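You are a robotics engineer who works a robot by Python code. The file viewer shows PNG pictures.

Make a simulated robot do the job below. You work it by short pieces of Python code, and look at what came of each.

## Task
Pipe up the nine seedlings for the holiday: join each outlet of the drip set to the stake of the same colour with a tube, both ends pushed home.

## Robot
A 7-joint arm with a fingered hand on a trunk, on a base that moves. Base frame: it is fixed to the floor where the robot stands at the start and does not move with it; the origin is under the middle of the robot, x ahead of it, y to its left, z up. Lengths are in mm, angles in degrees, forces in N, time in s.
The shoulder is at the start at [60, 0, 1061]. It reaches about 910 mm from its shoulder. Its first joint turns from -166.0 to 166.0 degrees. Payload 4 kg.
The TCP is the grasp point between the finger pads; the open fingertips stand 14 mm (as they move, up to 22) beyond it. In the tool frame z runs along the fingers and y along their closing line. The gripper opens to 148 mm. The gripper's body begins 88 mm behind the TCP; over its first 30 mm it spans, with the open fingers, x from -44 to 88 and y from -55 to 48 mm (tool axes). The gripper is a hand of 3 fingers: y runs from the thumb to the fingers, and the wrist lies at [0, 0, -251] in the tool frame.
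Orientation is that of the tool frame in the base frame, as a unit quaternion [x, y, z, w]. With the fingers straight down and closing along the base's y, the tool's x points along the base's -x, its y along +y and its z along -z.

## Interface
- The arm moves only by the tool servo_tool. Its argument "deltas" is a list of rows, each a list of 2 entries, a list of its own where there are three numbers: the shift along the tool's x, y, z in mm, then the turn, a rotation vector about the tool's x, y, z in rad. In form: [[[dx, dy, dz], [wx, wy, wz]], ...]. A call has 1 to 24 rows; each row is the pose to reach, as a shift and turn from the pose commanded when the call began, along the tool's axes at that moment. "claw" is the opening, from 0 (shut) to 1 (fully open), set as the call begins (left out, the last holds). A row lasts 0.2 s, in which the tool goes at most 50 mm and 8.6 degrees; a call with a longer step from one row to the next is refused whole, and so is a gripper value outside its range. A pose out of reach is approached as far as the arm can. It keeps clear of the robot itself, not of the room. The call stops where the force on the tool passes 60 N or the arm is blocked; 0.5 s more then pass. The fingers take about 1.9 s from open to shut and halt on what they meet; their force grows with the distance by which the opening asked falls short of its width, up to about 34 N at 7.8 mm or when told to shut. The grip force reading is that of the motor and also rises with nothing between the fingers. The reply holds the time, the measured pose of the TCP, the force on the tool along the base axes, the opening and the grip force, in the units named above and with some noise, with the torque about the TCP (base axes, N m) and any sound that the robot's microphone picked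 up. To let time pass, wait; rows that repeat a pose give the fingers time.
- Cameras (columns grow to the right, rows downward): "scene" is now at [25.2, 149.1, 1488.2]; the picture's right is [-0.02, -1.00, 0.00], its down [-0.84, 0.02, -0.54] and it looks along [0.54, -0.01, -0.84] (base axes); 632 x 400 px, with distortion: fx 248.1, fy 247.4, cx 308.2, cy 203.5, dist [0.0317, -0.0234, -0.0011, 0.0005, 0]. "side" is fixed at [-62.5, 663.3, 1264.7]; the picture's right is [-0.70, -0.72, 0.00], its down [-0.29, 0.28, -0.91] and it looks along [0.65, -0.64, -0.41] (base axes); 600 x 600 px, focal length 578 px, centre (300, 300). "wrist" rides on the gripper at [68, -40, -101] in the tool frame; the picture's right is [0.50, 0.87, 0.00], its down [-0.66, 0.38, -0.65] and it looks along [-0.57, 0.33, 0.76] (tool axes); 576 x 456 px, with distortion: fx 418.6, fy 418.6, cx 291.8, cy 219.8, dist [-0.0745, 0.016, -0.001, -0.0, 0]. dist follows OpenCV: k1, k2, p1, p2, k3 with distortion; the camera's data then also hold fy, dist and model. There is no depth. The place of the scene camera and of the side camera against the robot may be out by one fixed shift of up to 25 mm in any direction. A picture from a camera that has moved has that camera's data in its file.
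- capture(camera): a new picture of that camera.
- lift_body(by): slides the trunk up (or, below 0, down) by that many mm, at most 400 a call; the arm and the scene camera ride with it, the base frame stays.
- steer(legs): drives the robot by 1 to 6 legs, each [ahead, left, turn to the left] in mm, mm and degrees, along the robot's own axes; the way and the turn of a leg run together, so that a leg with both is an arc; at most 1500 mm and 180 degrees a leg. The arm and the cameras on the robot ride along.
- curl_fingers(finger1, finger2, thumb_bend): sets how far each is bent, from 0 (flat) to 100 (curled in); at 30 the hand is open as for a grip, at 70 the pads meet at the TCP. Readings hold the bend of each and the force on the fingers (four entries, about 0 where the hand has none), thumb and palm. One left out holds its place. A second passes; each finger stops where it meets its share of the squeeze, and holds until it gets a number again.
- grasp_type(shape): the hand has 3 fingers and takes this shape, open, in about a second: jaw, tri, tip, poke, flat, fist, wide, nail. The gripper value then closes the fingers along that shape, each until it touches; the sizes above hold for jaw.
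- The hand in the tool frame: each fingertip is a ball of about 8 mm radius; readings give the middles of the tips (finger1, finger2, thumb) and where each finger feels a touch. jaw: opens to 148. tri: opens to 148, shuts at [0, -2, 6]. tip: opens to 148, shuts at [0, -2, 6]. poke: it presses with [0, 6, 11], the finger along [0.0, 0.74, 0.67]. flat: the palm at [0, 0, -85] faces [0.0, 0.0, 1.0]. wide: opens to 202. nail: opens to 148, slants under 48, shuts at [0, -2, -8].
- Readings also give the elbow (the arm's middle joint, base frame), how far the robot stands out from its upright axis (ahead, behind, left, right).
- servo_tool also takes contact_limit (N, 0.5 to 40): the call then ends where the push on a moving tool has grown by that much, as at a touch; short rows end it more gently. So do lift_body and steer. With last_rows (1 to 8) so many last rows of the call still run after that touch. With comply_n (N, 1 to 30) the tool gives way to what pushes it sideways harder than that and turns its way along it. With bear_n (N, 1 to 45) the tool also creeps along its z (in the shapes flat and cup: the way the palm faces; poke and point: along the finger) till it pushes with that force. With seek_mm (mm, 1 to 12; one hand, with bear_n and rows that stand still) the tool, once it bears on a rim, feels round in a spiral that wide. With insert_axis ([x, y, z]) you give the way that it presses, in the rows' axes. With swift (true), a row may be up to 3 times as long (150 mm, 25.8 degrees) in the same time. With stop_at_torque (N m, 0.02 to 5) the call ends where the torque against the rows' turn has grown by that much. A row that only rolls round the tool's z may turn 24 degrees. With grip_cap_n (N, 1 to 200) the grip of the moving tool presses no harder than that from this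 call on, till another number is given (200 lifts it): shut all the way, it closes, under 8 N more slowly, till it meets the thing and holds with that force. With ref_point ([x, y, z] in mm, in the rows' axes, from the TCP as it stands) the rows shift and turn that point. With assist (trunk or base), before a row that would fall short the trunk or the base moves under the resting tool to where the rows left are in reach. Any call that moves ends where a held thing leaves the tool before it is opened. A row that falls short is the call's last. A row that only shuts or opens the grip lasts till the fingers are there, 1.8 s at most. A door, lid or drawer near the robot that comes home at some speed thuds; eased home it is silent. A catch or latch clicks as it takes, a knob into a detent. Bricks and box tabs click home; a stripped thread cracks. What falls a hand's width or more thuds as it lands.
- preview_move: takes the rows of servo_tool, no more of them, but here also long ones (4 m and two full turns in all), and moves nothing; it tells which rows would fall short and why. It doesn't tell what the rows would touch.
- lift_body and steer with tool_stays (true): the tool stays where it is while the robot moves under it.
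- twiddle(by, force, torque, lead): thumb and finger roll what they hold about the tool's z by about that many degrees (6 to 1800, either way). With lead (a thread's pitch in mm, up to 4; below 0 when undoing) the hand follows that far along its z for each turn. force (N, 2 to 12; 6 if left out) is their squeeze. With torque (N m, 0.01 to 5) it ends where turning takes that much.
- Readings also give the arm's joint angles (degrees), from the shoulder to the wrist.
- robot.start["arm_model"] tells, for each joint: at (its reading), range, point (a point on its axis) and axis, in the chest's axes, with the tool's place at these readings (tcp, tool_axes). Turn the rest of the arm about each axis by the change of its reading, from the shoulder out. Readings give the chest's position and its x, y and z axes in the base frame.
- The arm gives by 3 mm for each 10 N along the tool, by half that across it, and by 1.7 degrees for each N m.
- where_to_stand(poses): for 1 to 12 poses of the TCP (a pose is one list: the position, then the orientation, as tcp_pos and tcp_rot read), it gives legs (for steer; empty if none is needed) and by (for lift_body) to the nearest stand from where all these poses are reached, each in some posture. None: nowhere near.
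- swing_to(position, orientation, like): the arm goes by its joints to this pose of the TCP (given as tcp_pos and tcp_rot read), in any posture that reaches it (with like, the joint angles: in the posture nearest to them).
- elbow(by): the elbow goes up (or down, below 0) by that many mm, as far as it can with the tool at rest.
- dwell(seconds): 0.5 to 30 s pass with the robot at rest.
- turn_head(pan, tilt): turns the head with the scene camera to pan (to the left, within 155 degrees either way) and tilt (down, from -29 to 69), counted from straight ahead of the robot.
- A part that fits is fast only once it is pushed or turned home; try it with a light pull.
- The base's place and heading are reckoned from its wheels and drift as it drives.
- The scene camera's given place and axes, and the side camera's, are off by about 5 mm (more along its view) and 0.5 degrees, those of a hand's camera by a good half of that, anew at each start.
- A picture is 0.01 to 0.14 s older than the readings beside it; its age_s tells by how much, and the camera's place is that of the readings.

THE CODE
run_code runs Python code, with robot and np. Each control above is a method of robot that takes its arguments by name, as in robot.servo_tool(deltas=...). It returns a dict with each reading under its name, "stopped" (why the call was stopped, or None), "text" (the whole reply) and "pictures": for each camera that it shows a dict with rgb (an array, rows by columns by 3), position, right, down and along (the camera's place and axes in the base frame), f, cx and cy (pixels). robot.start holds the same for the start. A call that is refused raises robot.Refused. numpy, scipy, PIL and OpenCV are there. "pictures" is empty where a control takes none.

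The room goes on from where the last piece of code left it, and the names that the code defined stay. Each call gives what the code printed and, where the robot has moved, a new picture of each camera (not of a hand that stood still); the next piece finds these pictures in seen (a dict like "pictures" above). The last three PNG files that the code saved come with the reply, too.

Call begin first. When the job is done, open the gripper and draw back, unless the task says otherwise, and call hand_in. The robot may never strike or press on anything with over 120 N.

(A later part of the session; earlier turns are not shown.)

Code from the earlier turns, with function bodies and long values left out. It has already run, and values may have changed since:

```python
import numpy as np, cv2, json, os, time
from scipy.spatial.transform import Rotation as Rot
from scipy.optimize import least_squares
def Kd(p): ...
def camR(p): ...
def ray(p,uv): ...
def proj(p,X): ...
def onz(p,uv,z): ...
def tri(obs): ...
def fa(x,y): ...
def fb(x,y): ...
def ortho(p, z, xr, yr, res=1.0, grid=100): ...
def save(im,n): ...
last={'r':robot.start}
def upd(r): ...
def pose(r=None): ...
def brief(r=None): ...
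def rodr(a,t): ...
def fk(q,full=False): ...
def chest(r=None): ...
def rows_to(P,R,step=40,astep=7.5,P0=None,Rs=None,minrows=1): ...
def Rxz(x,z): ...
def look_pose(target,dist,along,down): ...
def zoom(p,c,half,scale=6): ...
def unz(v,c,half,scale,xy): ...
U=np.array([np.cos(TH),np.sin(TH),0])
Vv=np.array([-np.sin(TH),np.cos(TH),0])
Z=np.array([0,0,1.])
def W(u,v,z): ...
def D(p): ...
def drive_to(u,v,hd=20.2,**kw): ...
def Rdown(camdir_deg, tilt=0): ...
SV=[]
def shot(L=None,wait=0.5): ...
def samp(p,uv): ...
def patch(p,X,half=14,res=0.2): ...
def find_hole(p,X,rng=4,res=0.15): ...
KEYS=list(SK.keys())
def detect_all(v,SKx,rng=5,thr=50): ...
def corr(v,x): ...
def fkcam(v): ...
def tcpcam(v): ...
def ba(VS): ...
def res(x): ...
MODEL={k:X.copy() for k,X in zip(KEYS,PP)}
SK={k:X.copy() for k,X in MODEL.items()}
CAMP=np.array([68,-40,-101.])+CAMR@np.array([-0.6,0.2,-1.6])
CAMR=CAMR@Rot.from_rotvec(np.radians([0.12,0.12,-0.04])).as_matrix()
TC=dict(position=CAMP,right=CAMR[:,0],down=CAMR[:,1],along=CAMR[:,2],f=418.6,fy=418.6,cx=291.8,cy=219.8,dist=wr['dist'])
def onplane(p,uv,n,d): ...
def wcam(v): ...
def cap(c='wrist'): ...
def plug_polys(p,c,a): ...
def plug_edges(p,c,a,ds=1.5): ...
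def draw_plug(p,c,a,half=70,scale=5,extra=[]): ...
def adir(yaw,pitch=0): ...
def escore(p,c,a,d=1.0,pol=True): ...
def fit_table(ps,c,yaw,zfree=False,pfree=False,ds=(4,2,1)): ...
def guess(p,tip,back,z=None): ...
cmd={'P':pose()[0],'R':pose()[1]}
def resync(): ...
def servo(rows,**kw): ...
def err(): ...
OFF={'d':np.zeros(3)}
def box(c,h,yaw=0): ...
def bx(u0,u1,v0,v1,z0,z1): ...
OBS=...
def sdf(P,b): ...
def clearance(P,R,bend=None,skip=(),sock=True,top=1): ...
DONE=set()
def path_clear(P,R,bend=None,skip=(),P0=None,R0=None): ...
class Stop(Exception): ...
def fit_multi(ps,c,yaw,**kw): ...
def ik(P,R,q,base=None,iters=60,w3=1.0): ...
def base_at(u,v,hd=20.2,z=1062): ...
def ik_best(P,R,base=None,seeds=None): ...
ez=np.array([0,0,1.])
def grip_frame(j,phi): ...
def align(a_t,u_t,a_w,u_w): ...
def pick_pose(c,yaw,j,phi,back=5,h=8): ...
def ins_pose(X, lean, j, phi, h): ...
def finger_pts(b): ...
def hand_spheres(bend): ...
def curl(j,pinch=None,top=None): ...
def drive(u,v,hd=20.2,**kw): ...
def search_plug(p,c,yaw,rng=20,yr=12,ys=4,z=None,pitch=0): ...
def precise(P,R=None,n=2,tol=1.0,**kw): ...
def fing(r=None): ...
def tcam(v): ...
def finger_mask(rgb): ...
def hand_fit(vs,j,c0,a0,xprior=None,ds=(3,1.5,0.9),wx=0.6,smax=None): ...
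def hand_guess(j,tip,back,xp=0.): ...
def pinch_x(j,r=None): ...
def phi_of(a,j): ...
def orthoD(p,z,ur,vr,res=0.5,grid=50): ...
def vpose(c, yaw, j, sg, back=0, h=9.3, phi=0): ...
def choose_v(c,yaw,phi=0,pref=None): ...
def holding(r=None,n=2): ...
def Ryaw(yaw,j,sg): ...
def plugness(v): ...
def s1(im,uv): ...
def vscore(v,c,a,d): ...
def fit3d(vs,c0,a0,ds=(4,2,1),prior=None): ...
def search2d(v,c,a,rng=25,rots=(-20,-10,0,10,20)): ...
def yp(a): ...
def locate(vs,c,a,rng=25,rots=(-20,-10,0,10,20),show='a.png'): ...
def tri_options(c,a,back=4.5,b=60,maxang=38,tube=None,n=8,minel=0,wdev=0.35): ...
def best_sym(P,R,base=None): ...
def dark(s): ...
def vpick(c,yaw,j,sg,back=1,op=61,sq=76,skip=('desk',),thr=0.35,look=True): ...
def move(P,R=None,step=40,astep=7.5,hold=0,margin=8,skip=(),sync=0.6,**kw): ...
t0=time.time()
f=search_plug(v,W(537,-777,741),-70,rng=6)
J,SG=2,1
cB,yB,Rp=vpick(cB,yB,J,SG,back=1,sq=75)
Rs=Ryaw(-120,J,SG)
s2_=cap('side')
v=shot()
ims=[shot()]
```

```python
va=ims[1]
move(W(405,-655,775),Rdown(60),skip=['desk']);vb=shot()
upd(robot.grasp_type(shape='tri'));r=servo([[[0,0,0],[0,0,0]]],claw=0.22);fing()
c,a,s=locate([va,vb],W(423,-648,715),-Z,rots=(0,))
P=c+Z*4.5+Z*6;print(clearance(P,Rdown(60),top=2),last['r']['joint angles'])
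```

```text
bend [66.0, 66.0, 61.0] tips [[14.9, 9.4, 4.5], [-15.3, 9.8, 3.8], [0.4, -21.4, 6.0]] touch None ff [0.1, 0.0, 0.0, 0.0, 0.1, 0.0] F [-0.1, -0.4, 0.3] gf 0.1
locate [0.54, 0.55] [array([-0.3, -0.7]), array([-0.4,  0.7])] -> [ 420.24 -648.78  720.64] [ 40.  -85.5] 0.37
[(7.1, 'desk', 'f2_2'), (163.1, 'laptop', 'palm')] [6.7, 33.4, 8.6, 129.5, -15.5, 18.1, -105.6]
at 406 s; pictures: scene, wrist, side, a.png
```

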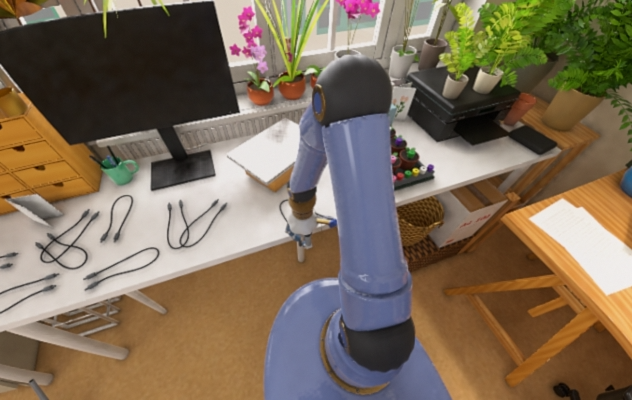

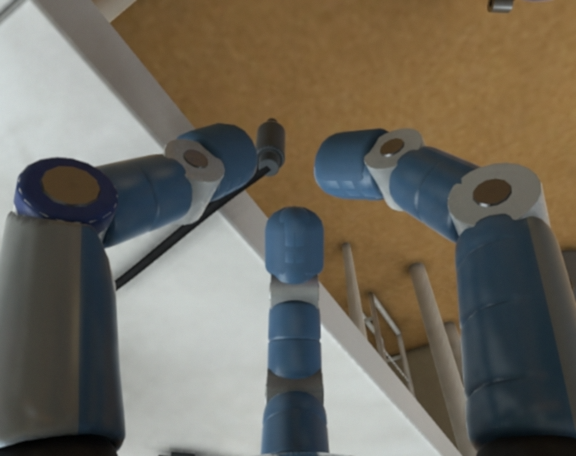

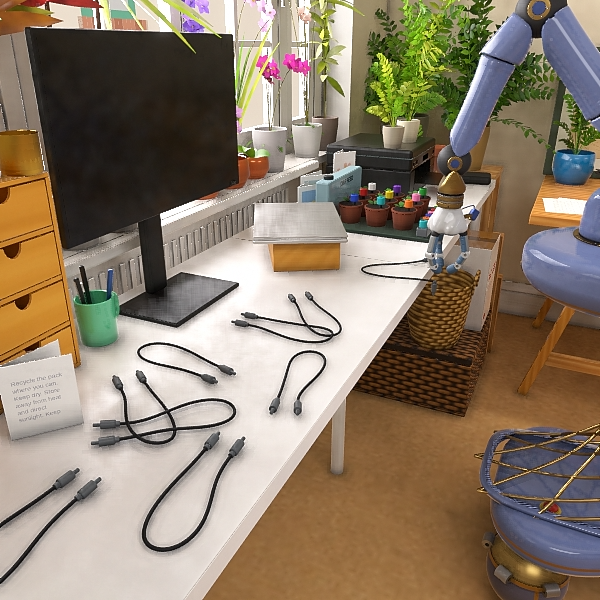

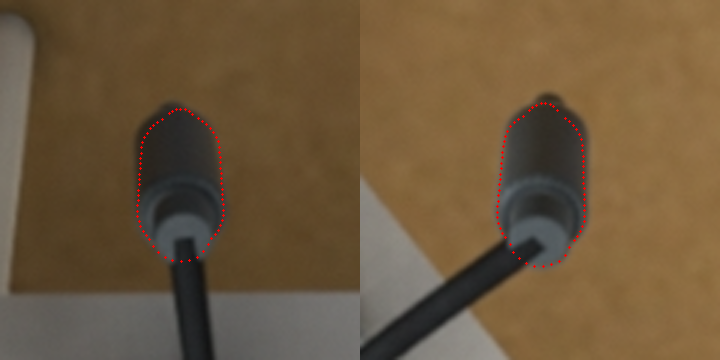

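```python
def curl3(b): return upd(robot.curl_fingers(finger1=b,finger2=b,thumb_bend=b))
vert=lambda c,a: 0.002*np.degrees(np.arccos(np.clip(-a[2],-1,1)))**2
curl3(60)
precise(c+Z*30,Rdown(60),step=10,margin=1,skip=['desk']);vc=shot()
c,a,s=fit3d([va,vb,vc],c-Z*3,-Z,prior=vert);print(D(c),yp(a),s)
P=c+Z*10.5;print(clearance(P,Rdown(60),top=2))
save(np.hstack([draw_plug(w,c,a,50,4) for w in (va,vb,vc)]),'a.png')
```

```text
[ 419.31 -649.2   720.88] [ 65.3 -88.7] 0.34352382801899245
[(7.3, 'desk', 'f1_2'), (164.2, 'laptop', 'palm')]
at 409 s; pictures: scene, wrist, side, a.png
```

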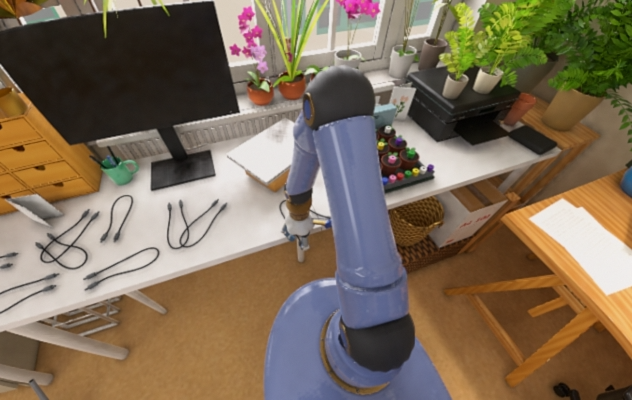

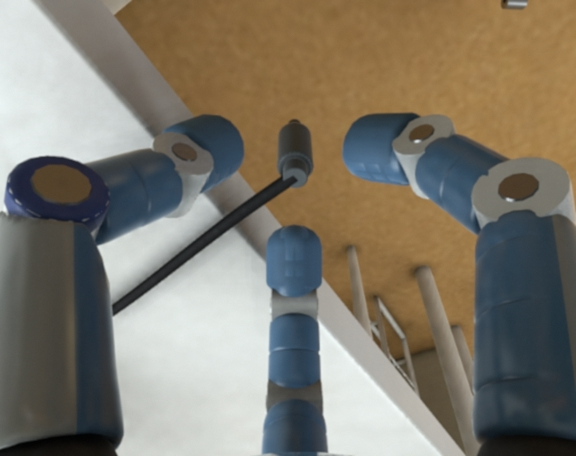

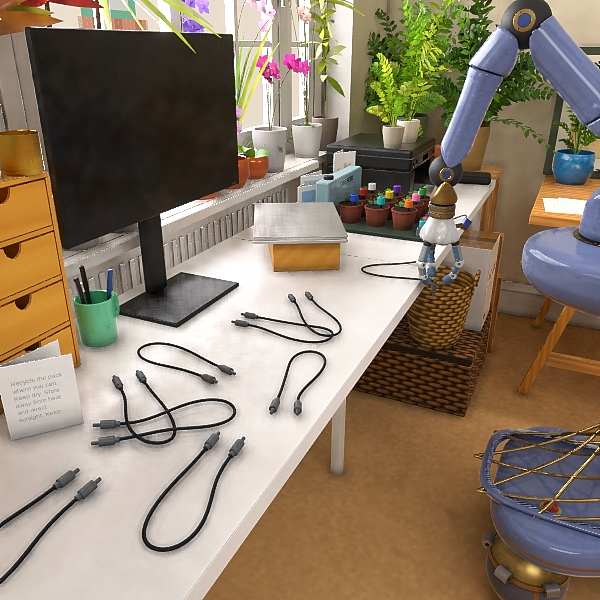

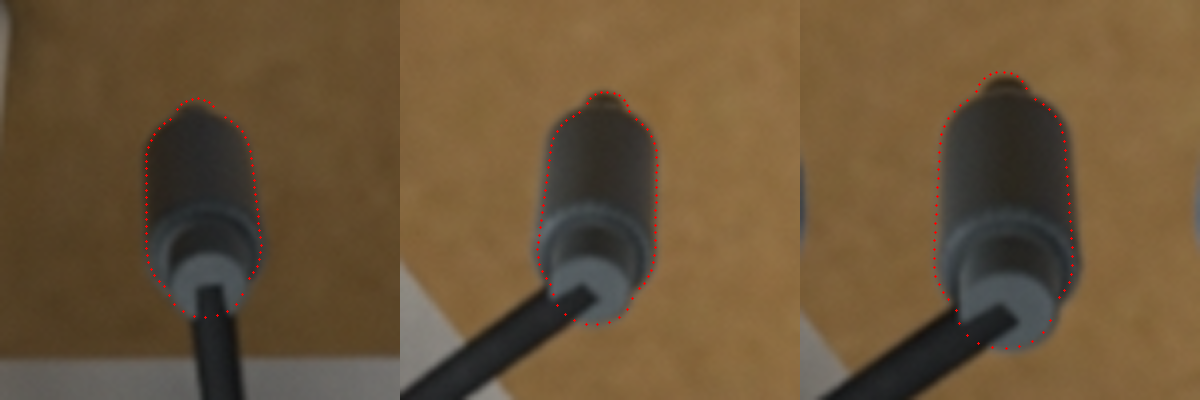

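```python
precise(P,Rdown(60),step=6,margin=1,tol=0.7);ims=[shot()];print(err())
r=servo([[[0,0,0],[0,0,0]]]*2,claw=0.0,grip_cap_n=20);fing();ims.append(shot());fing()
move(cmd['P']+Z*25,step=6,margin=1);fing();ims.append(shot())
upd(robot.dwell(seconds=5));fing();ims.append(cap())
save(np.hstack([zoom(w,(293,180),50,3) for w in ims]),'a.png');print(last['r']['text'])
```

```text
[-0.38 -0.17 -0.33 -0.   -0.   -0.02]
  bend [69.0, 68.0, 68.0] tips [[9.7, 5.2, 5.2], [-11.4, 7.8, 5.2], [0.3, -8.9, 5.5]] touch [[4.8, 3.7, 5.0], [-6.8, 3.2, 5.1], [0.2, -4.4, 4.2]] ff [16.5, 18.0, 0.0, 0.0, 17.5, 0.0] F [-0.3, -0.2, -0.3] gf 20.0
  bend [69.0, 68.0, 68.0] tips [[9.7, 5.2, 5.2], [-11.4, 7.8, 5.2], [0.3, -8.9, 5.5]] touch [[5.4, 4.1, 4.4], [-7.0, 4.0, 5.1], [0.1, -4.0, 5.0]] ff [16.5, 17.8, 0.0, 0.0, 17.5, 0.0] F [0.0, -0.4, -1.2] gf 20.0
  bend [69.0, 68.0, 68.0] tips [[9.7, 5.2, 5.2], [-11.4, 7.8, 5.2], [0.3, -8.9, 5.5]] touch [[5.0, 4.4, 4.9], [-7.0, 3.6, 5.1], [0.0, -4.1, 5.5]] ff [16.5, 17.9, 0.0, 0.0, 17.5, 0.0] F [0.7, -0.2, -0.1] gf 20.2
  bend [69.0, 68.0, 68.0] tips [[10.2, 6.3, 5.2], [-11.4, 7.8, 5.2], [0.3, -8.9, 5.5]] touch [[5.2, 4.2, 4.9], [-7.3, 4.2, 4.2], [0.0, -3.9, 5.0]] ff [17.6, 18.9, 0.0, 0.0, 16.5, 0.1] F [0.8, 0.4, -1.0] gf 19.7
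time_s: 420.1
tcp_pos: [618.1, -463.6, 756.2]
tcp_rot: [-0.424, 0.906, 0.0, 0.0]
contact_force: [0.8, 0.4, -1.0]
mean force: [-0.01, -0.02, -0.16]
moment: [0.01, -0.04, -0.01]
gripper_width: 9.8
gripper_force: 19.7
shape: tri
bend: [69.0, 68.0, 68.0]
finger forces: [17.6, 18.9, 0.0, 0.0, 16.5, 0.1]
fingertips: [[10.2, 6.3, 5.2], [-11.4, 7.8, 5.2], [0.3, -8.9, 5.5]]
touch: [[5.2, 4.2, 4.9], [-7.3, 4.2, 4.2], [0.0, -3.9, 5.0]]
joint angles: [5.1, 37.6, 7.9, 126.0, -16.5, 17.4, -103.8]
elbow: [507.8, -534.1, 1307.1]
trunk travel left (down, up): [-496.0, 94.0]
robot x, y, heading: [224.4, -615.3, 19.6]
stands out: [472.0, 327.0, 316.0, 321.0]
chest position: [226.7, -614.3, 1062.0]
chest axes: [[0.943, 0.3327, -0.0001], [-0.3327, 0.943, -0.0001], [0.0001, 0.0001, 1.0]]
head pan, tilt: [-19.9, 52.0]
at 420 s; pictures: scene, wrist, side, a.png
```

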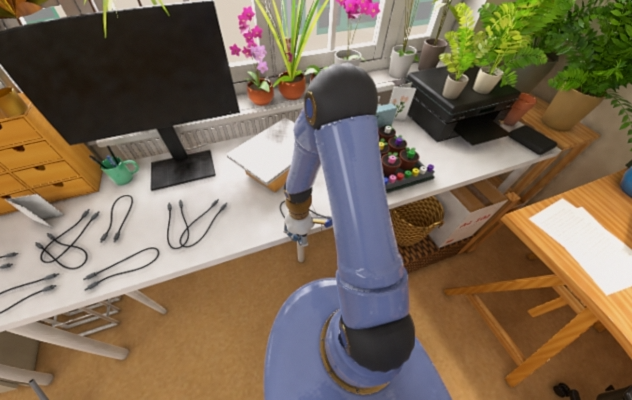

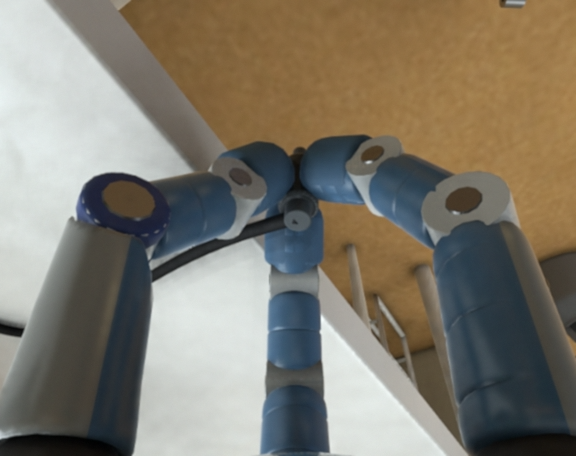

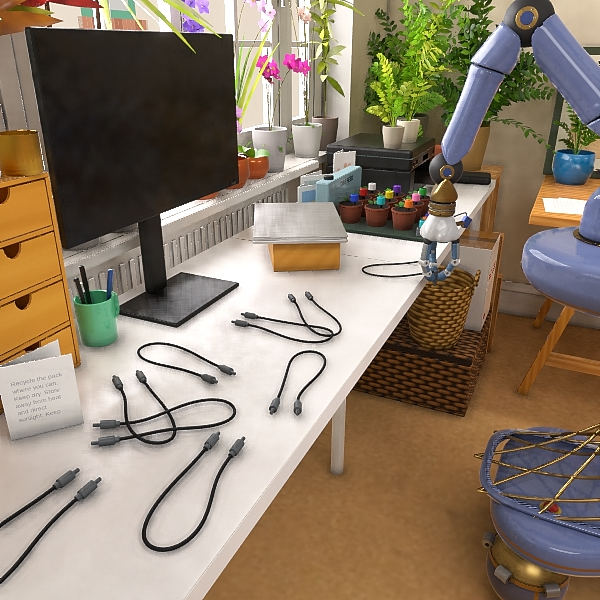

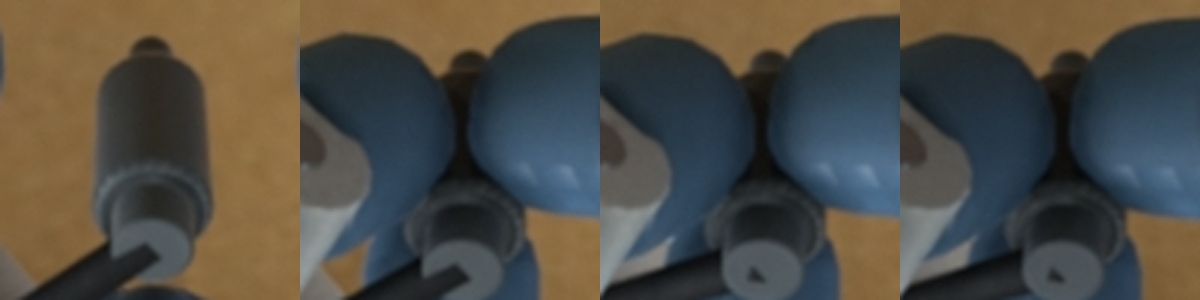

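```python
def circum(T):
    T=np.array(T)[:,:2];A=2*(T[1:]-T[0]);b=(T[1:]**2).sum(1)-(T[0]**2).sum();c=np.linalg.solve(A,b);return c,np.linalg.norm(T[0]-c)
def tri_fit(v,c0=None):
    T=np.array(v['state']['fingertips']);cc,rr=circum(T);zt=T[:,2].mean();q=tcam(v)
    def prior(c,a):
        p=c+a*(zt-c[2])/a[2];return 0.004*(np.linalg.norm(p[:2]-cc)/0.7)**2+0.004*(np.degrees(np.arccos(a[2]))/2.5)**2
    best=None
    for dz in ((1,4.5,8) if c0 is None else (c0[2]-zt,)):
        f=fit3d([q],np.r_[cc,zt+dz],ez,ds=(2,1),prior=prior)
        if best is None or f[2]>best[2]: best=f
    return best+(cc,rr)
hc,ha,s,cc,rr=tri_fit(ims[-1]);print(hc,ha,s,cc,rr);o=[draw_plug(tcam(ims[-1]),hc,ha,50,5)]
move(W(450,-700,950),step=25,margin=1);move(W(440,-700,1140),Rdown(0),step=25);fing()
r=drive(-40,-960);fing();print(r['text'][-300:])
v=shot();o.append(draw_plug(tcam(v),hc,ha,50,5));save(np.hstack(o),'a.png')
```

```text
[-1.12  2.3   9.51] [-0.01  0.06  1.  ] 0.3421786554220499 [-0.9   2.71] 11.668683710412491
  bend [69.0, 68.0, 68.0] tips [[9.7, 3.8, 5.2], [-11.4, 7.8, 5.2], [-0.2, -8.8, 3.8]] touch [[5.2, 3.1, 4.7], [-7.3, 4.9, 4.7], [-0.4, -3.8, 4.1]] ff [16.6, 19.2, 0.0, 0.0, 17.5, 0.0] F [-0.1, 0.4, 0.1] gf 20.2
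base [ -36.26 -948.84] 19.9 None
  bend [69.0, 68.0, 68.0] tips [[9.7, 3.8, 5.2], [-11.4, 7.8, 5.2], [-0.2, -8.8, 3.8]] touch [[5.0, 3.0, 5.3], [-7.3, 5.4, 5.6], [-1.3, -3.7, 3.8]] ff [16.6, 19.4, 0.0, 0.0, 17.5, 0.0] F [-0.3, 0.6, 0.2] gf 19.8
874.7, 1393.7]
trunk travel left (down, up): [-495.0, 95.0]
robot x, y, heading: [293.6, -903.0, 19.9]
stands out: [498.0, 341.0, 315.0, 314.0]
chest position: [291.7, -906.6, 1058.8]
chest axes: [[0.9396, 0.3423, 0.0], [-0.3423, 0.9396, 0.0002], [0.0001, -0.0002, 1.0]]
head pan, tilt: [-19.9, 52.0]
at 429 s; pictures: scene, wrist, side, a.png
```

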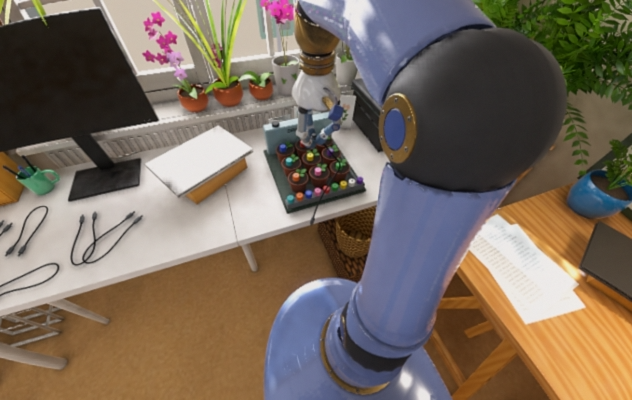

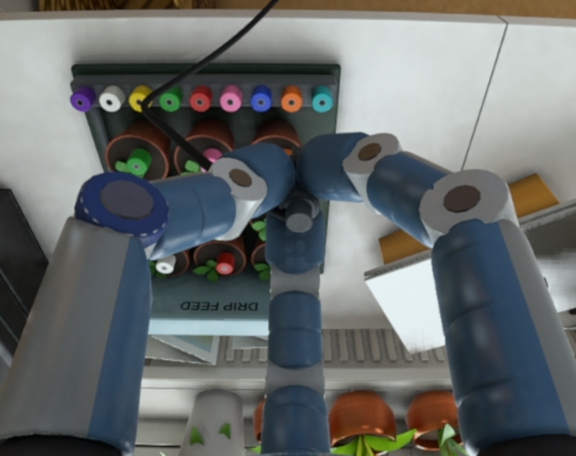

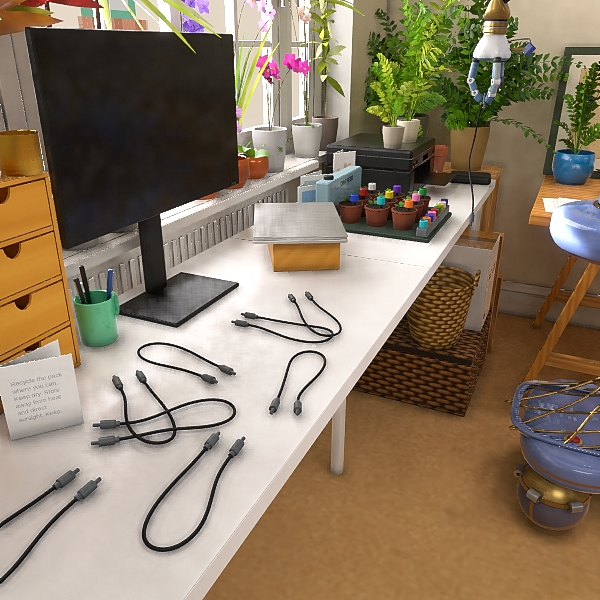

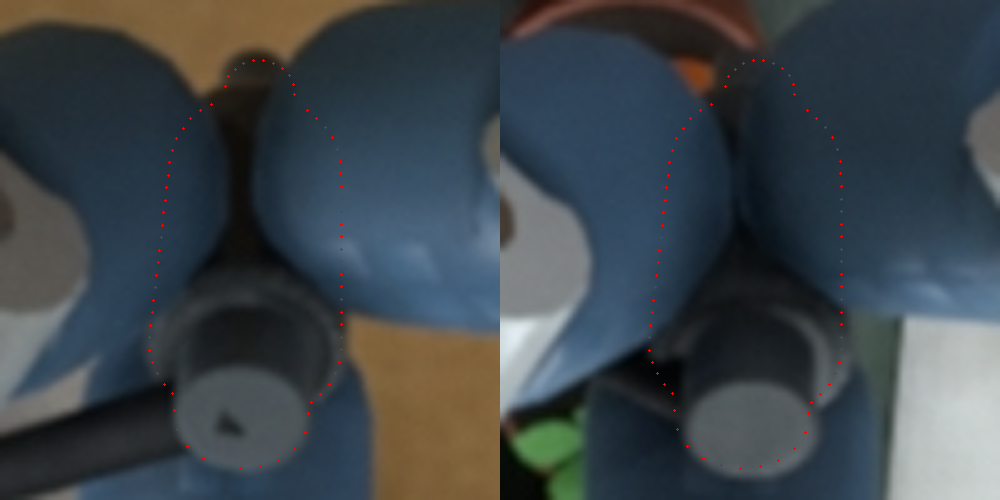

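```python
COL={}
for k in KEYS:
    q=wcam(SV[5]);pts=[MODEL[k]+8*(np.cos(t)*U+np.sin(t)*Vv) for t in np.linspace(0,6.28,12)]
    COL[k]=np.median(samp(SV[5],proj(SV[5],np.array(pts))),0)
def chroma(c): c=np.asarray(c,'f4');return c/(c.sum(-1,keepdims=True)+20)
def coarse_off(v,rng=40):
    ring=np.array([8*(np.cos(t)*U+np.sin(t)*Vv) for t in np.linspace(0,2*np.pi,8,endpoint=False)])
    g=np.arange(-rng,rng+1,2.);A,B=np.meshgrid(g,g,indexing='ij');O=A.reshape(-1,1)*U+B.reshape(-1,1)*Vv+OFF['d'];tot=0
    for k in KEYS:
        X=(MODEL[k]+O[:,None]+ring[None]).reshape(-1,3)
        if ((X[0]-v['position'])@v['along'])<30: continue
        uv=proj(v,X);c=samp(v,uv);ok=(uv[:,0]>0)&(uv[:,0]<575)&(uv[:,1]>0)&(uv[:,1]<455)
        s=np.exp(-(np.linalg.norm(chroma(c)-chroma(COL[k]),axis=1)/0.07)**2)*ok*(c.max(1)>60)
        tot=tot+s.reshape(len(O),-1).mean(1)*(0.3 if 'white' in k else 1)
    return O[tot.argmax()],tot.max()
def pnp(v,rng=3.5,coarse=False,verbose=True,upd_off=True,sig=(4,0.3)):
    # returns camera in MODEL frame
    if coarse:
        OFF['d'],s=coarse_off(v)
        if verbose: print('coarse',D(OFF['d']),round(float(s),1))
    q=dict(v);q['position']=v['position']-OFF['d'];fm=cv2.dilate(finger_mask(v['rgb']),np.ones((1,1),'u1'))
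    ring=np.array([7.5*(np.cos(t)*U+np.sin(t)*Vv) for t in np.linspace(0,2*np.pi,16,endpoint=False)])
    for it in range(2):
        det={}
        for k in KEYS:
            if k in DONE or (MODEL[k]-q['position'])@q['along']<40: continue
            Xn,s=find_hole(q,MODEL[k],rng if it==0 else 1.5)
            if Xn is None or s<45: continue
            c=samp(q,proj(q,Xn+ring));good=(np.linalg.norm(chroma(c)-chroma(COL[k]),axis=1)<0.16).mean()
            if good>0.6: det[k]=proj(q,Xn)
        if len(det)<1: print('pnp: no holes');return q,0
        X=np.array([MODEL[k] for k in det]);uv=np.array(list(det.values()));q0=dict(v);q0['position']=v['position']-OFF['d'];Rc=camR(q0)
        def mk(x):
            w=dict(q0);w['position']=q0['position']+x[:3];w['right'],w['down'],w['along']=(Rot.from_rotvec(np.radians(x[3:])).as_matrix()@Rc).T;return w
        def res(x):
            e=(proj(mk(x),X)-uv)/0.3;r_=np.linalg.norm(e,axis=1,keepdims=True)+1e-9
            return np.r_[(e/r_*np.sqrt(4*np.log1p(r_**2/4))).ravel(),x/[sig[0],sig[0],1.2,sig[1],sig[1],0.8]]
        x=np.zeros(6)
        x=least_squares(lambda x:np.r_[((proj(mk(x),X)-uv)/2).ravel(),x/[4,4,1.2,.3,.3,.8]],x,loss='soft_l1').x
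        x=least_squares(res,x).x;q=mk(x);e=np.linalg.norm(proj(q,X)-uv,axis=1)
    if verbose: print('pnp n',len(det),'inl',int((e<0.7).sum()),'med',round(float(np.median(e)),2),'dx',D(x[:3]),x[3:])
    q['det']=det
    # pose of the tool in model frame
    Rt=Rot.from_matrix(camR(q)@CAMR.T);q['tool']=(q['position']-Rt.apply(CAMP),Rt)
    if upd_off and (e<0.7).sum()>=2:
        d=pose(v['state'])[0]-q['tool'][0];OFF['d']=np.array([d[0],d[1],0])
    return q,int((e<0.7).sum())
def show_pnp(q):
    im=q['rgb'].copy()
    for k in KEYS:
        if (MODEL[k]-q['position'])@q['along']>30:
            u=proj(q,MODEL[k])
            if abs(u[0])<2000 and abs(u[1])<2000: cv2.drawMarker(im,tuple(np.round(u).astype(int).tolist()),(255,0,0) if k in q.get('det',{}) else (255,255,0),cv2.MARKER_CROSS,7,1)
    return im
q,n=pnp(v,coarse=True)
servo([[[0,0,0],[0,0,0]]],claw=0.0,grip_cap_n=13);fing()
move(W(400,-1120,1100)+OFF['d'],Rdown(-120),step=25);move(W(400,-1190,880)+OFF['d'],Rdown(-120),step=20);s1_=cap('side')
move(W(480,-1220,860)+OFF['d'],Rdown(-120),step=12);v=shot();fing();print(last['r']['joint angles'])
save(zoom(s1_,(460,270),(60,110),4),'b.png')
```

```text
coarse [-4.  1.  0.] 9.1
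pnp n 12 inl 11 med 0.11 dx [-1.71  0.4   0.24] [-0.01 -0.02  0.25]
  bend [69.0, 67.0, 68.0] tips [[9.7, 3.8, 5.2], [-11.5, 6.9, 5.6], [0.0, -8.3, 4.1]] touch [[5.1, 3.1, 5.5], [-6.9, 5.2, 5.1], [-1.0, -3.4, 5.2]] ff [12.6, 14.4, 0.1, 0.1, 12.7, 0.1] F [0.5, 0.8, -0.3] gf 13.6
  bend [69.0, 67.0, 68.0] tips [[9.7, 3.8, 5.2], [-11.5, 6.9, 5.6], [0.0, -8.3, 4.1]] touch [[5.4, 2.6, 5.5], [-8.1, 5.8, 5.1], [-1.5, -3.9, 4.8]] ff [11.1, 13.1, 0.0, 0.1, 10.7, 0.0] F [0.8, 0.2, -0.2] gf 13.1
[26.3, 42.5, -5.9, 86.0, 4.9, 51.7, 26.0]
at 442 s; pictures: scene, wrist, side, b.png
```

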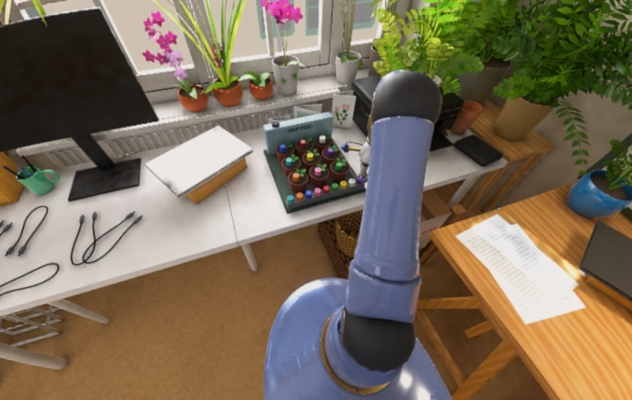

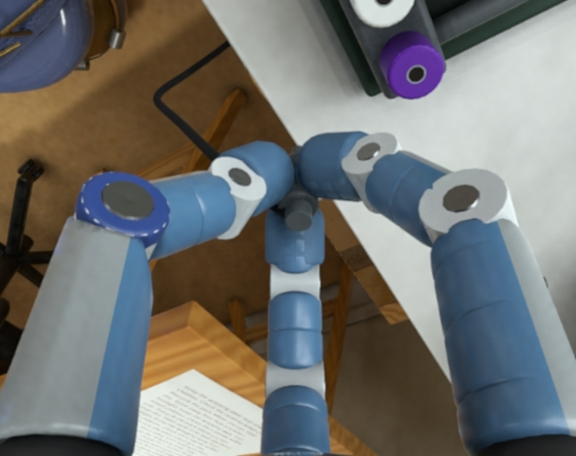

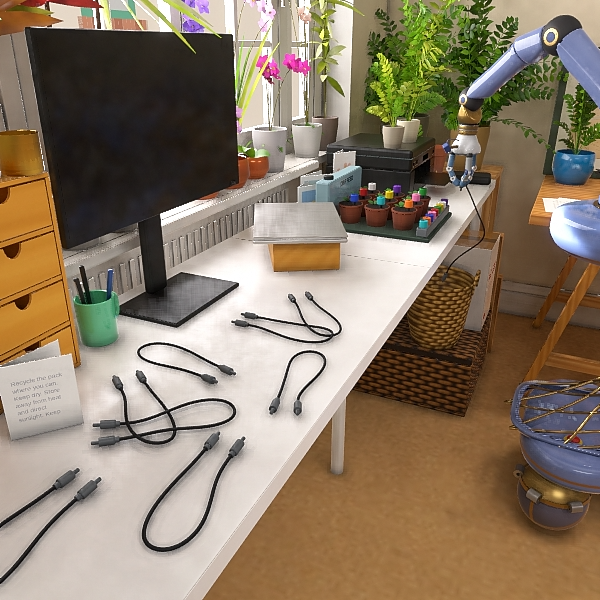

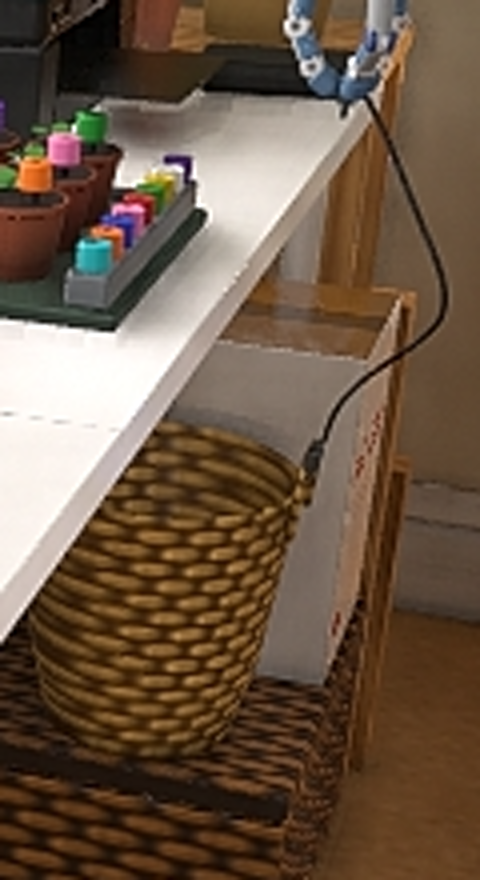

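```python
def big(v,marks=[],c=(296,170),half=65,scale=6):
    im=zoom(v,c,half,scale).copy();c0=np.round(c)
    for uv,col in marks: cv2.drawMarker(im,tuple(np.round((np.array(uv)-c0+half+0.5)*scale-0.5).astype(int).tolist()),col,cv2.MARKER_CROSS,16,1)
    return im
key='o_purple';Ri=Rdown(-120)
q,n=pnp(v);hc,ha,s,cc,rr=tri_fit(v,hc);tip=hc+21.5*ha;print(hc,ha,s,cc,rr,tip)
move(SK[key]+OFF['d']+Z*25-Ri.apply(tip),Ri,step=10);
move(SK[key]+OFF['d']+Z*12-Ri.apply(tip),Ri,step=5);v=shot()
q,n=pnp(v);hc,ha,s,cc,rr=tri_fit(v,hc);tip=hc+21.5*ha;print(hc,ha,s,cc,rr,tip)
Pt,Rt=q['tool'];e=Pt+Rt.apply(tip)-MODEL[key];print('pin - hole',D(e),'axis',D(Rt.apply(ha)))
save(np.hstack([draw_plug(tcam(v),hc,ha,65,6),big(v,[(proj(q,MODEL[key]),(255,0,0)),(proj(TC,tip),(0,255,0)),(proj(q,MODEL[key]+Z*e[2]),(255,255,0))])]),'a.png')
```

```text
pnp n 1 inl 1 med 0.01 dx [ 1.26  2.13 -0.09] [ 0.05 -0.    0.09]
[-1.25  2.51 10.68] [0.03 0.01 1.  ] 0.3983022325061213 [-1.29  2.67] 11.049006520242099 [-0.53  2.8  32.17]
pnp n 2 inl 2 med 0.09 dx [2.38 2.69 0.62] [-0.02 -0.02  0.44]
[-1.44  2.62 11.  ] [0.04 0.01 1.  ] 0.4051923958592426 [-1.29  2.67] 11.049006520242099 [-0.67  2.82 32.48]
pin - hole [ 1.98  1.06 11.46] axis [ 0.04  0.01 -1.  ]
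at 448 s; pictures: scene, wrist, side, a.png
```

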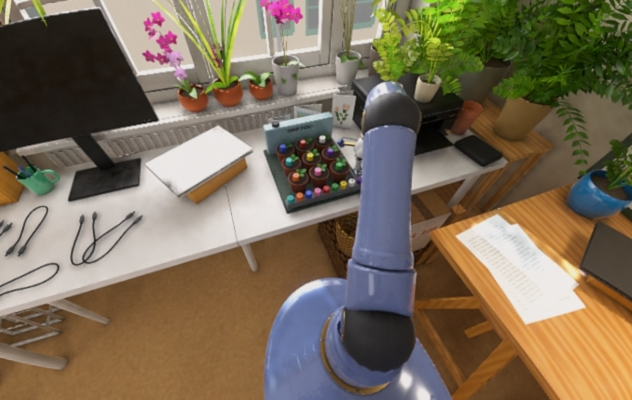

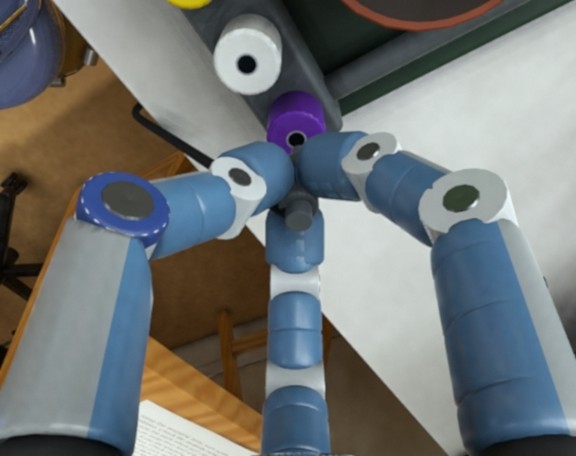

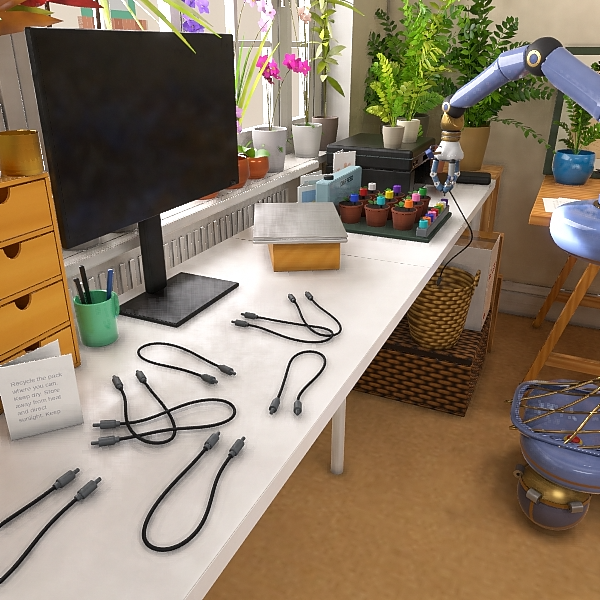

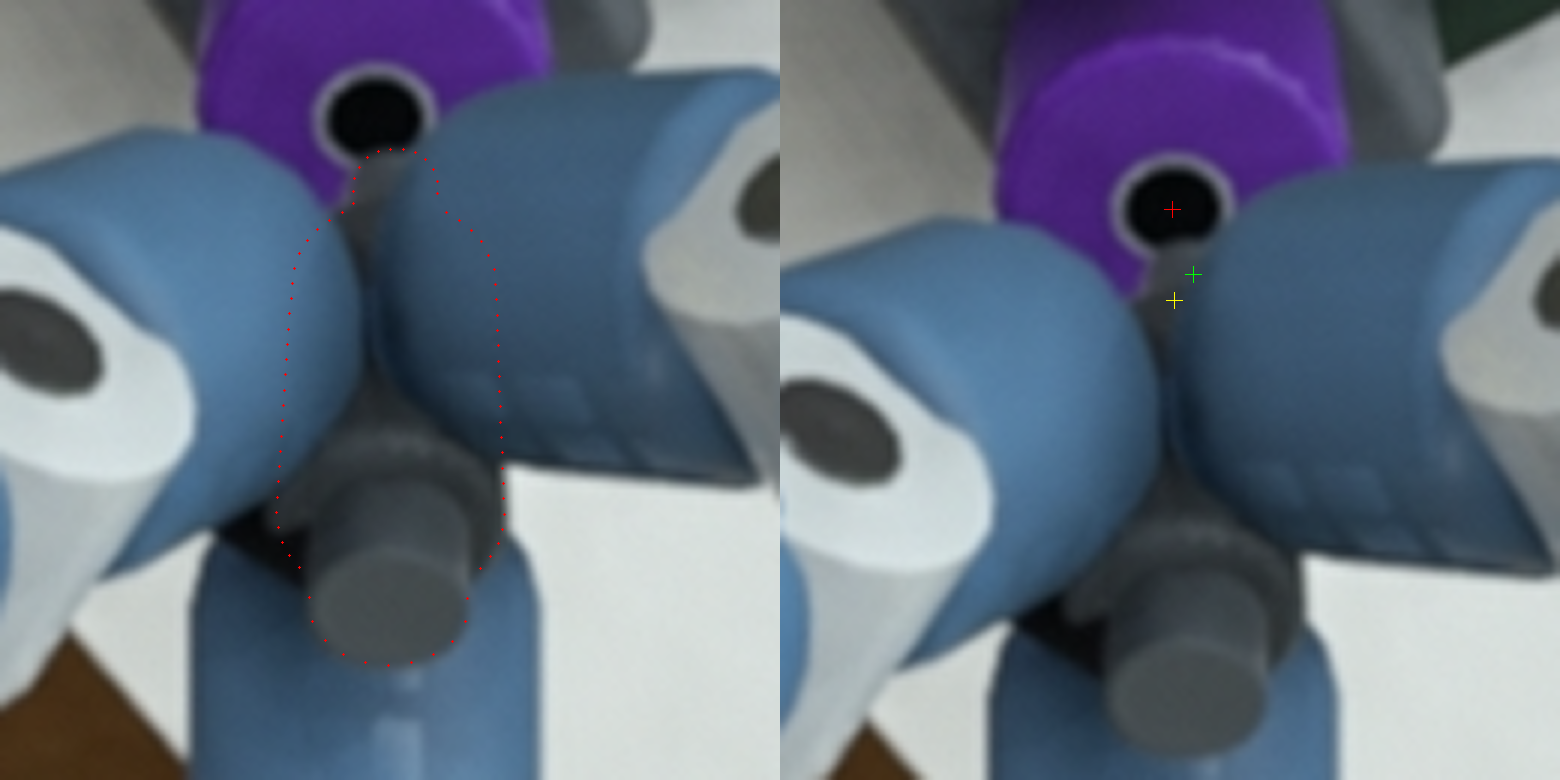

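```python
def rel(d,step=5,w=None,hold=0,**kw):
    d=np.array(d,float);Rc=cmd['R'];n=int(max(1,np.ceil(np.linalg.norm(d)/step)));dt=Rc.inv().apply(d);wt=np.zeros(3) if w is None else Rc.inv().apply(w)
    n=max(n,int(np.ceil(np.degrees(np.linalg.norm(wt))/4)))
    rows=[[(dt*k/n).tolist(),(wt*k/n).tolist()] for k in range(1,n+1)];r=servo(rows+[rows[-1]]*hold,**kw)
    extra=[l for l in r['text'].split('\n') if any(w in l for w in('heard','short'))]
    if extra: print('  >>',extra)
    return r
def measure(key,verbose=False):
    global hc,ha,tip
    v=shot();q,n=pnp(v,verbose=verbose);hc,ha,s,cc,rr=tri_fit(v,hc);tip=hc+21.5*ha
    Pt,Rt=q['tool'];e=Pt+Rt.apply(tip)-MODEL[key];ax=Rt.apply(ha)
    print('pin-hole',D(e),'tilt',np.degrees(D(ax)[:2]).round(1),'n',n,'tip',tip,'s',round(s,2),'F',last['r'].get('mean force'))
    return v,q,e,ax
rel([-e[0],-e[1],0]);v,q,e,ax=measure(key)
rel([-e[0],-e[1],-4]);v,q,e,ax=measure(key);o=[big(v,[(proj(q,MODEL[key]),(255,0,0)),(proj(TC,tip),(0,255,0))],scale=4)]
z0=pose()[0][2];h0=e[2]
r=rel(-Z*(e[2]+12),step=1,contact_limit=3);print(r['stopped'],'depth',z0-pose()[0][2]-h0);fing()
v,q,e,ax=measure(key);o.append(big(v,[(proj(q,MODEL[key]),(255,0,0)),(proj(TC,tip),(0,255,0))],scale=4));save(np.hstack(o),'a.png')
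```

```text
pin-hole [-0.91 -0.14 10.86] tilt [ 1.1 -0.6] n 2 tip [-1.71  3.22 32.5 ] s 0.38 F [-0.09, -0.05, -0.05]
pin-hole [-0.4  -0.25  8.29] tilt [1.8 0.4] n 2 tip [-0.88  2.89 32.44] s 0.39 F [0.02, -0.16, -0.24]
stopped in row 14: the force on the tool changed by as much as was asked; the commanded pose now lies on the row's line, as far along as the tool got depth 1.8125832527318835
  bend [69.0, 67.0, 68.0] tips [[9.7, 3.8, 5.2], [-11.5, 6.9, 5.6], [0.0, -8.3, 4.1]] touch [[5.2, 3.2, 5.0], [-6.5, 5.0, 5.1], [-0.7, -3.5, 5.1]] ff [11.3, 12.9, 0.0, 0.0, 11.0, 0.0] F [0.0, 0.5, -1.5] gf 12.8
pin-hole [-0.89 -0.3  -1.92] tilt [-0.5  0.3] n 1 tip [-1.69  2.15 31.84] s 0.37 F [0.01, 0.22, -0.42]
at 454 s; pictures: scene, wrist, side, a.png
```

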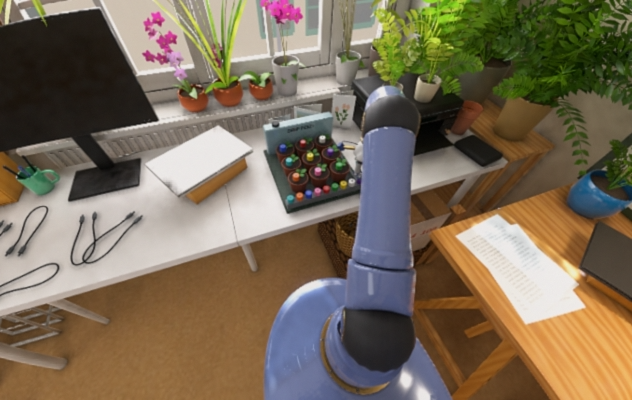

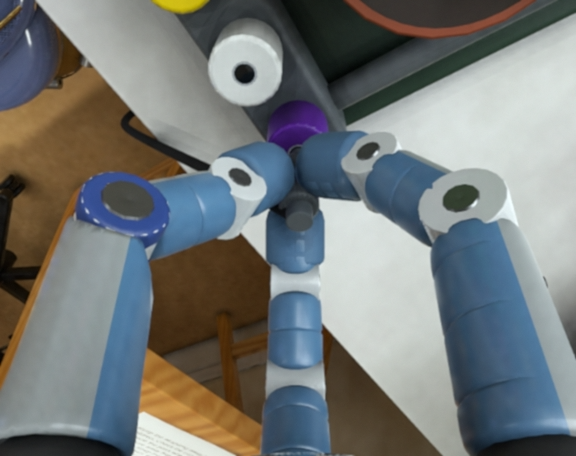

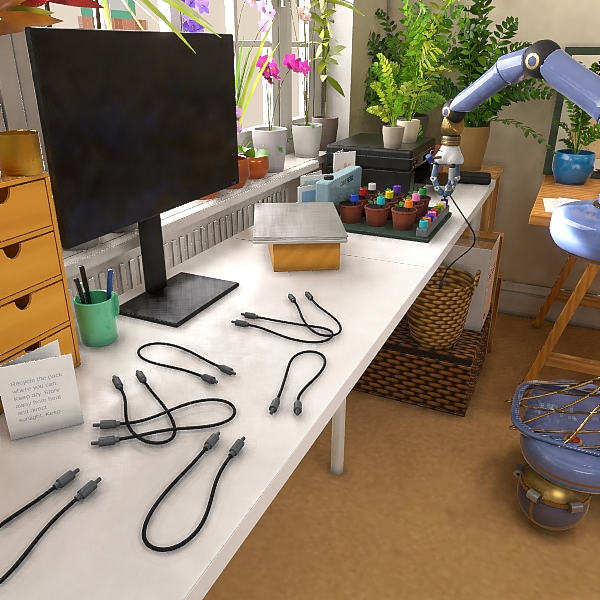

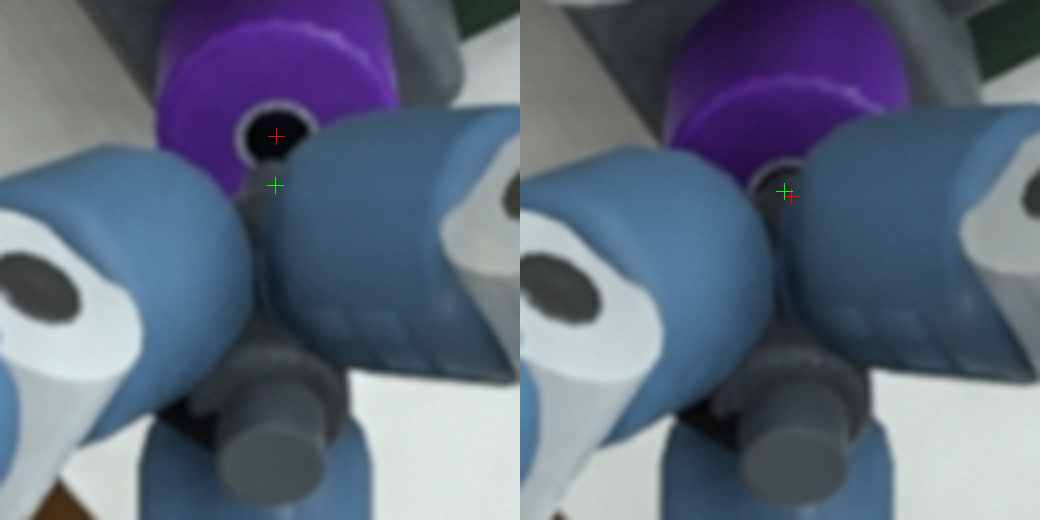

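```python
z0=pose()[0][2];d0=-e[2]
for i in range(10):
    r=rel(-Z*1.5,step=1.5,hold=2);dep=d0+z0-pose()[0][2]
    print(i,round(dep,1),r.get('mean force'),r['fingertips'][0],r['touch'] if 'touch' in r else None,r['stopped'])
    if r['mean force'][2]>16 or dep>13: break
v,q,e,ax=measure(key);save(big(v,scale=5),'a.png')
```

```text
0 1.5 [0.36, 0.83, 0.38] [9.7, 3.8, 5.2] [[4.6, 3.1, 4.5], [-6.7, 5.7, 5.6], [-1.3, -4.9, 5.1]] None
1 3.0 [0.18, 0.93, 3.35] [9.7, 3.8, 5.2] [[5.9, 2.4, 4.5], [-6.8, 5.0, 5.2], [-0.5, -3.9, 5.7]] None
2 4.7 [0.39, 0.84, 4.89] [9.7, 3.8, 5.2] [[5.1, 3.1, 4.6], [-7.7, 4.7, 4.7], [-0.6, -3.9, 5.3]] None
3 4.6 [-1.07, 1.32, 6.08] [9.6, 3.1, 5.1] [[4.8, 2.7, 5.3], [-6.8, 4.9, 4.2], [-0.8, -4.0, 5.5]] None
4 5.1 [-0.5, 0.87, 7.89] [9.6, 3.1, 5.1] [[4.8, 3.2, 5.2], [-6.8, 5.0, 4.9], [-1.8, -3.4, 5.3]] None
5 6.2 [-1.77, 1.06, 9.46] [9.6, 3.1, 5.1] [[6.0, 3.7, 4.5], [-6.9, 5.7, 4.7], [-0.6, -4.0, 4.5]] None
6 7.3 [-1.33, 2.47, 11.98] [10.5, 3.1, 4.9] [[6.6, 2.1, 5.2], [-7.3, 4.3, 4.9], [-0.8, -3.8, 4.7]] None
7 7.8 [-1.7, 1.3, 11.91] [10.5, 3.1, 4.9] [[5.5, 1.5, 5.4], [-6.9, 4.9, 4.5], [-1.5, -4.0, 4.7]] None
  >> ['heard: snap']
8 10.3 [-1.14, 1.05, 8.61] [10.5, 3.1, 4.9] [[5.6, 2.0, 4.5], [-7.4, 5.0, 4.7], [-1.4, -3.8, 4.4]] None
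9 10.3 [-0.99, 2.08, 10.11] [10.5, 3.1, 4.9] [[5.2, 1.5, 4.5], [-7.0, 4.6, 4.4], [-0.5, -4.4, 5.1]] None
pin-hole [ -0.04  -1.31 -10.17] tilt [ 0.4 -1.4] n 1 tip [-1.25  2.98 30.53] s 0.36 F [-1.07, 3.15, 10.82]
at 461 s; pictures: scene, wrist, side, a.png
```

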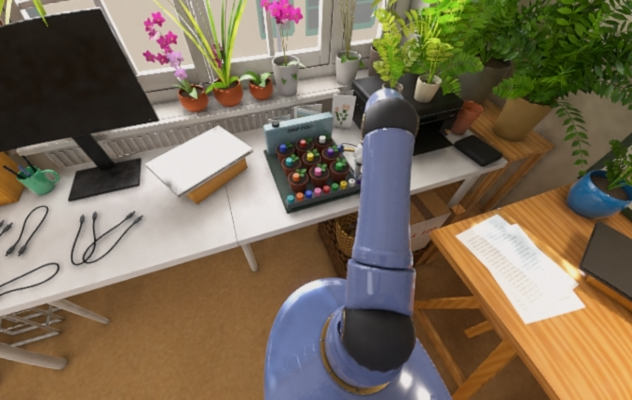

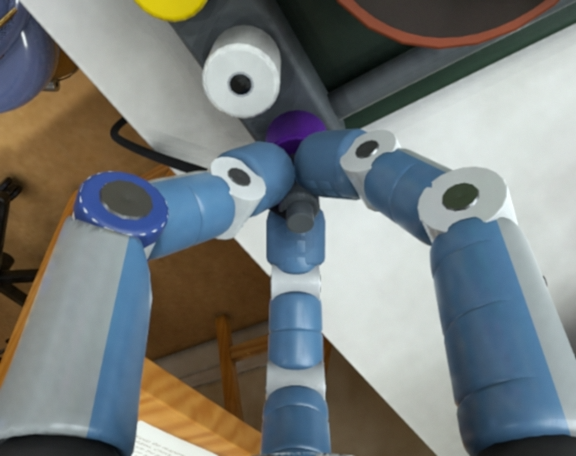

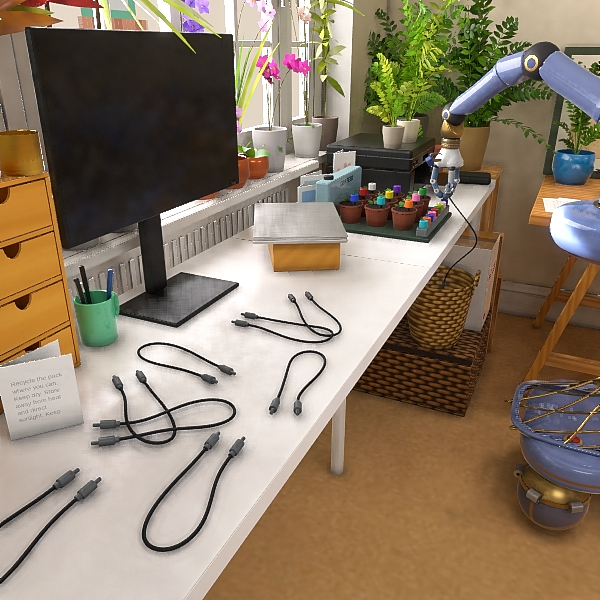

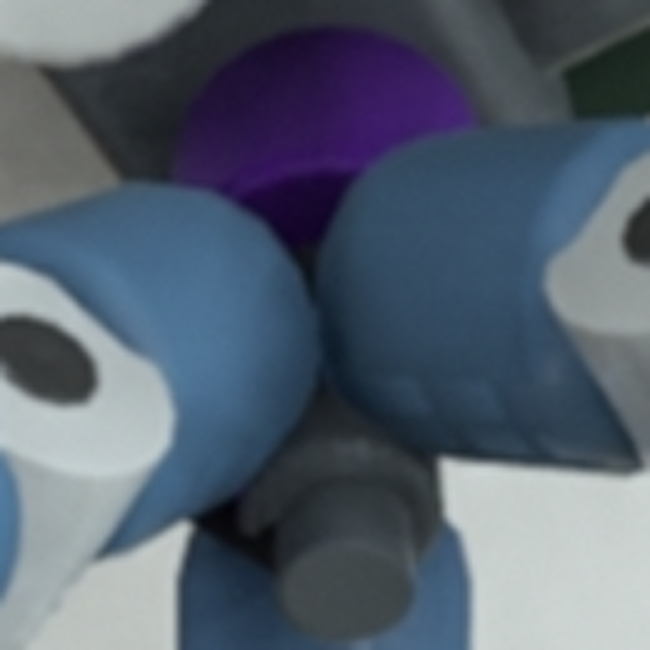

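```python
for i in range(2):
    r=rel(-Z*1.5,step=1.5,hold=2);print(round(d0+z0-pose()[0][2],1),r.get('mean force'))
for i in range(8):
    r=rel(Z*1.5,step=1.5,hold=2);print('up',round(d0+z0-pose()[0][2],1),r.get('mean force'))
    if r['mean force'][2]<-2.5: break
rel(-Z*1.0)
curl3(62);fing();ims=[shot()]
rel(Z*45,step=8);DONE.add(key);ims.append(shot())
q,n=pnp(ims[-1]);save(np.hstack([big(ims[0],scale=4),draw_plug(q,MODEL[key]+Z*10.5,-Z,65,4)]),'a.png')
```

```text
10.7 [-1.57, 2.61, 13.75]
10.8 [-1.5, 2.98, 15.56]
up 10.7 [-1.36, 3.19, 13.26]
up 10.4 [-1.19, 3.03, 9.48]
up 10.2 [-0.52, 2.18, 6.94]
up 10.1 [-0.51, 1.92, 4.71]
up 9.9 [-0.22, 2.27, 2.69]
up 10.4 [-0.18, 1.22, 0.46]
up 10.2 [-0.08, 0.48, -1.52]
up 9.2 [-0.5, -0.18, -6.23]
  bend [63.0, 62.0, 61.0] tips [[18.5, 11.4, 6.0], [-19.1, 11.5, 4.7], [0.6, -22.6, 4.6]] touch None ff [0.1, 0.0, 0.0, 0.1, 0.0, 0.0] F [-0.1, -0.5, -0.6] gf 0.0
pnp n 1 inl 1 med 0.0 dx [-1.02  0.36  0.01] [-0.    0.02 -0.03]
at 472 s; pictures: scene, wrist, side, a.png
```

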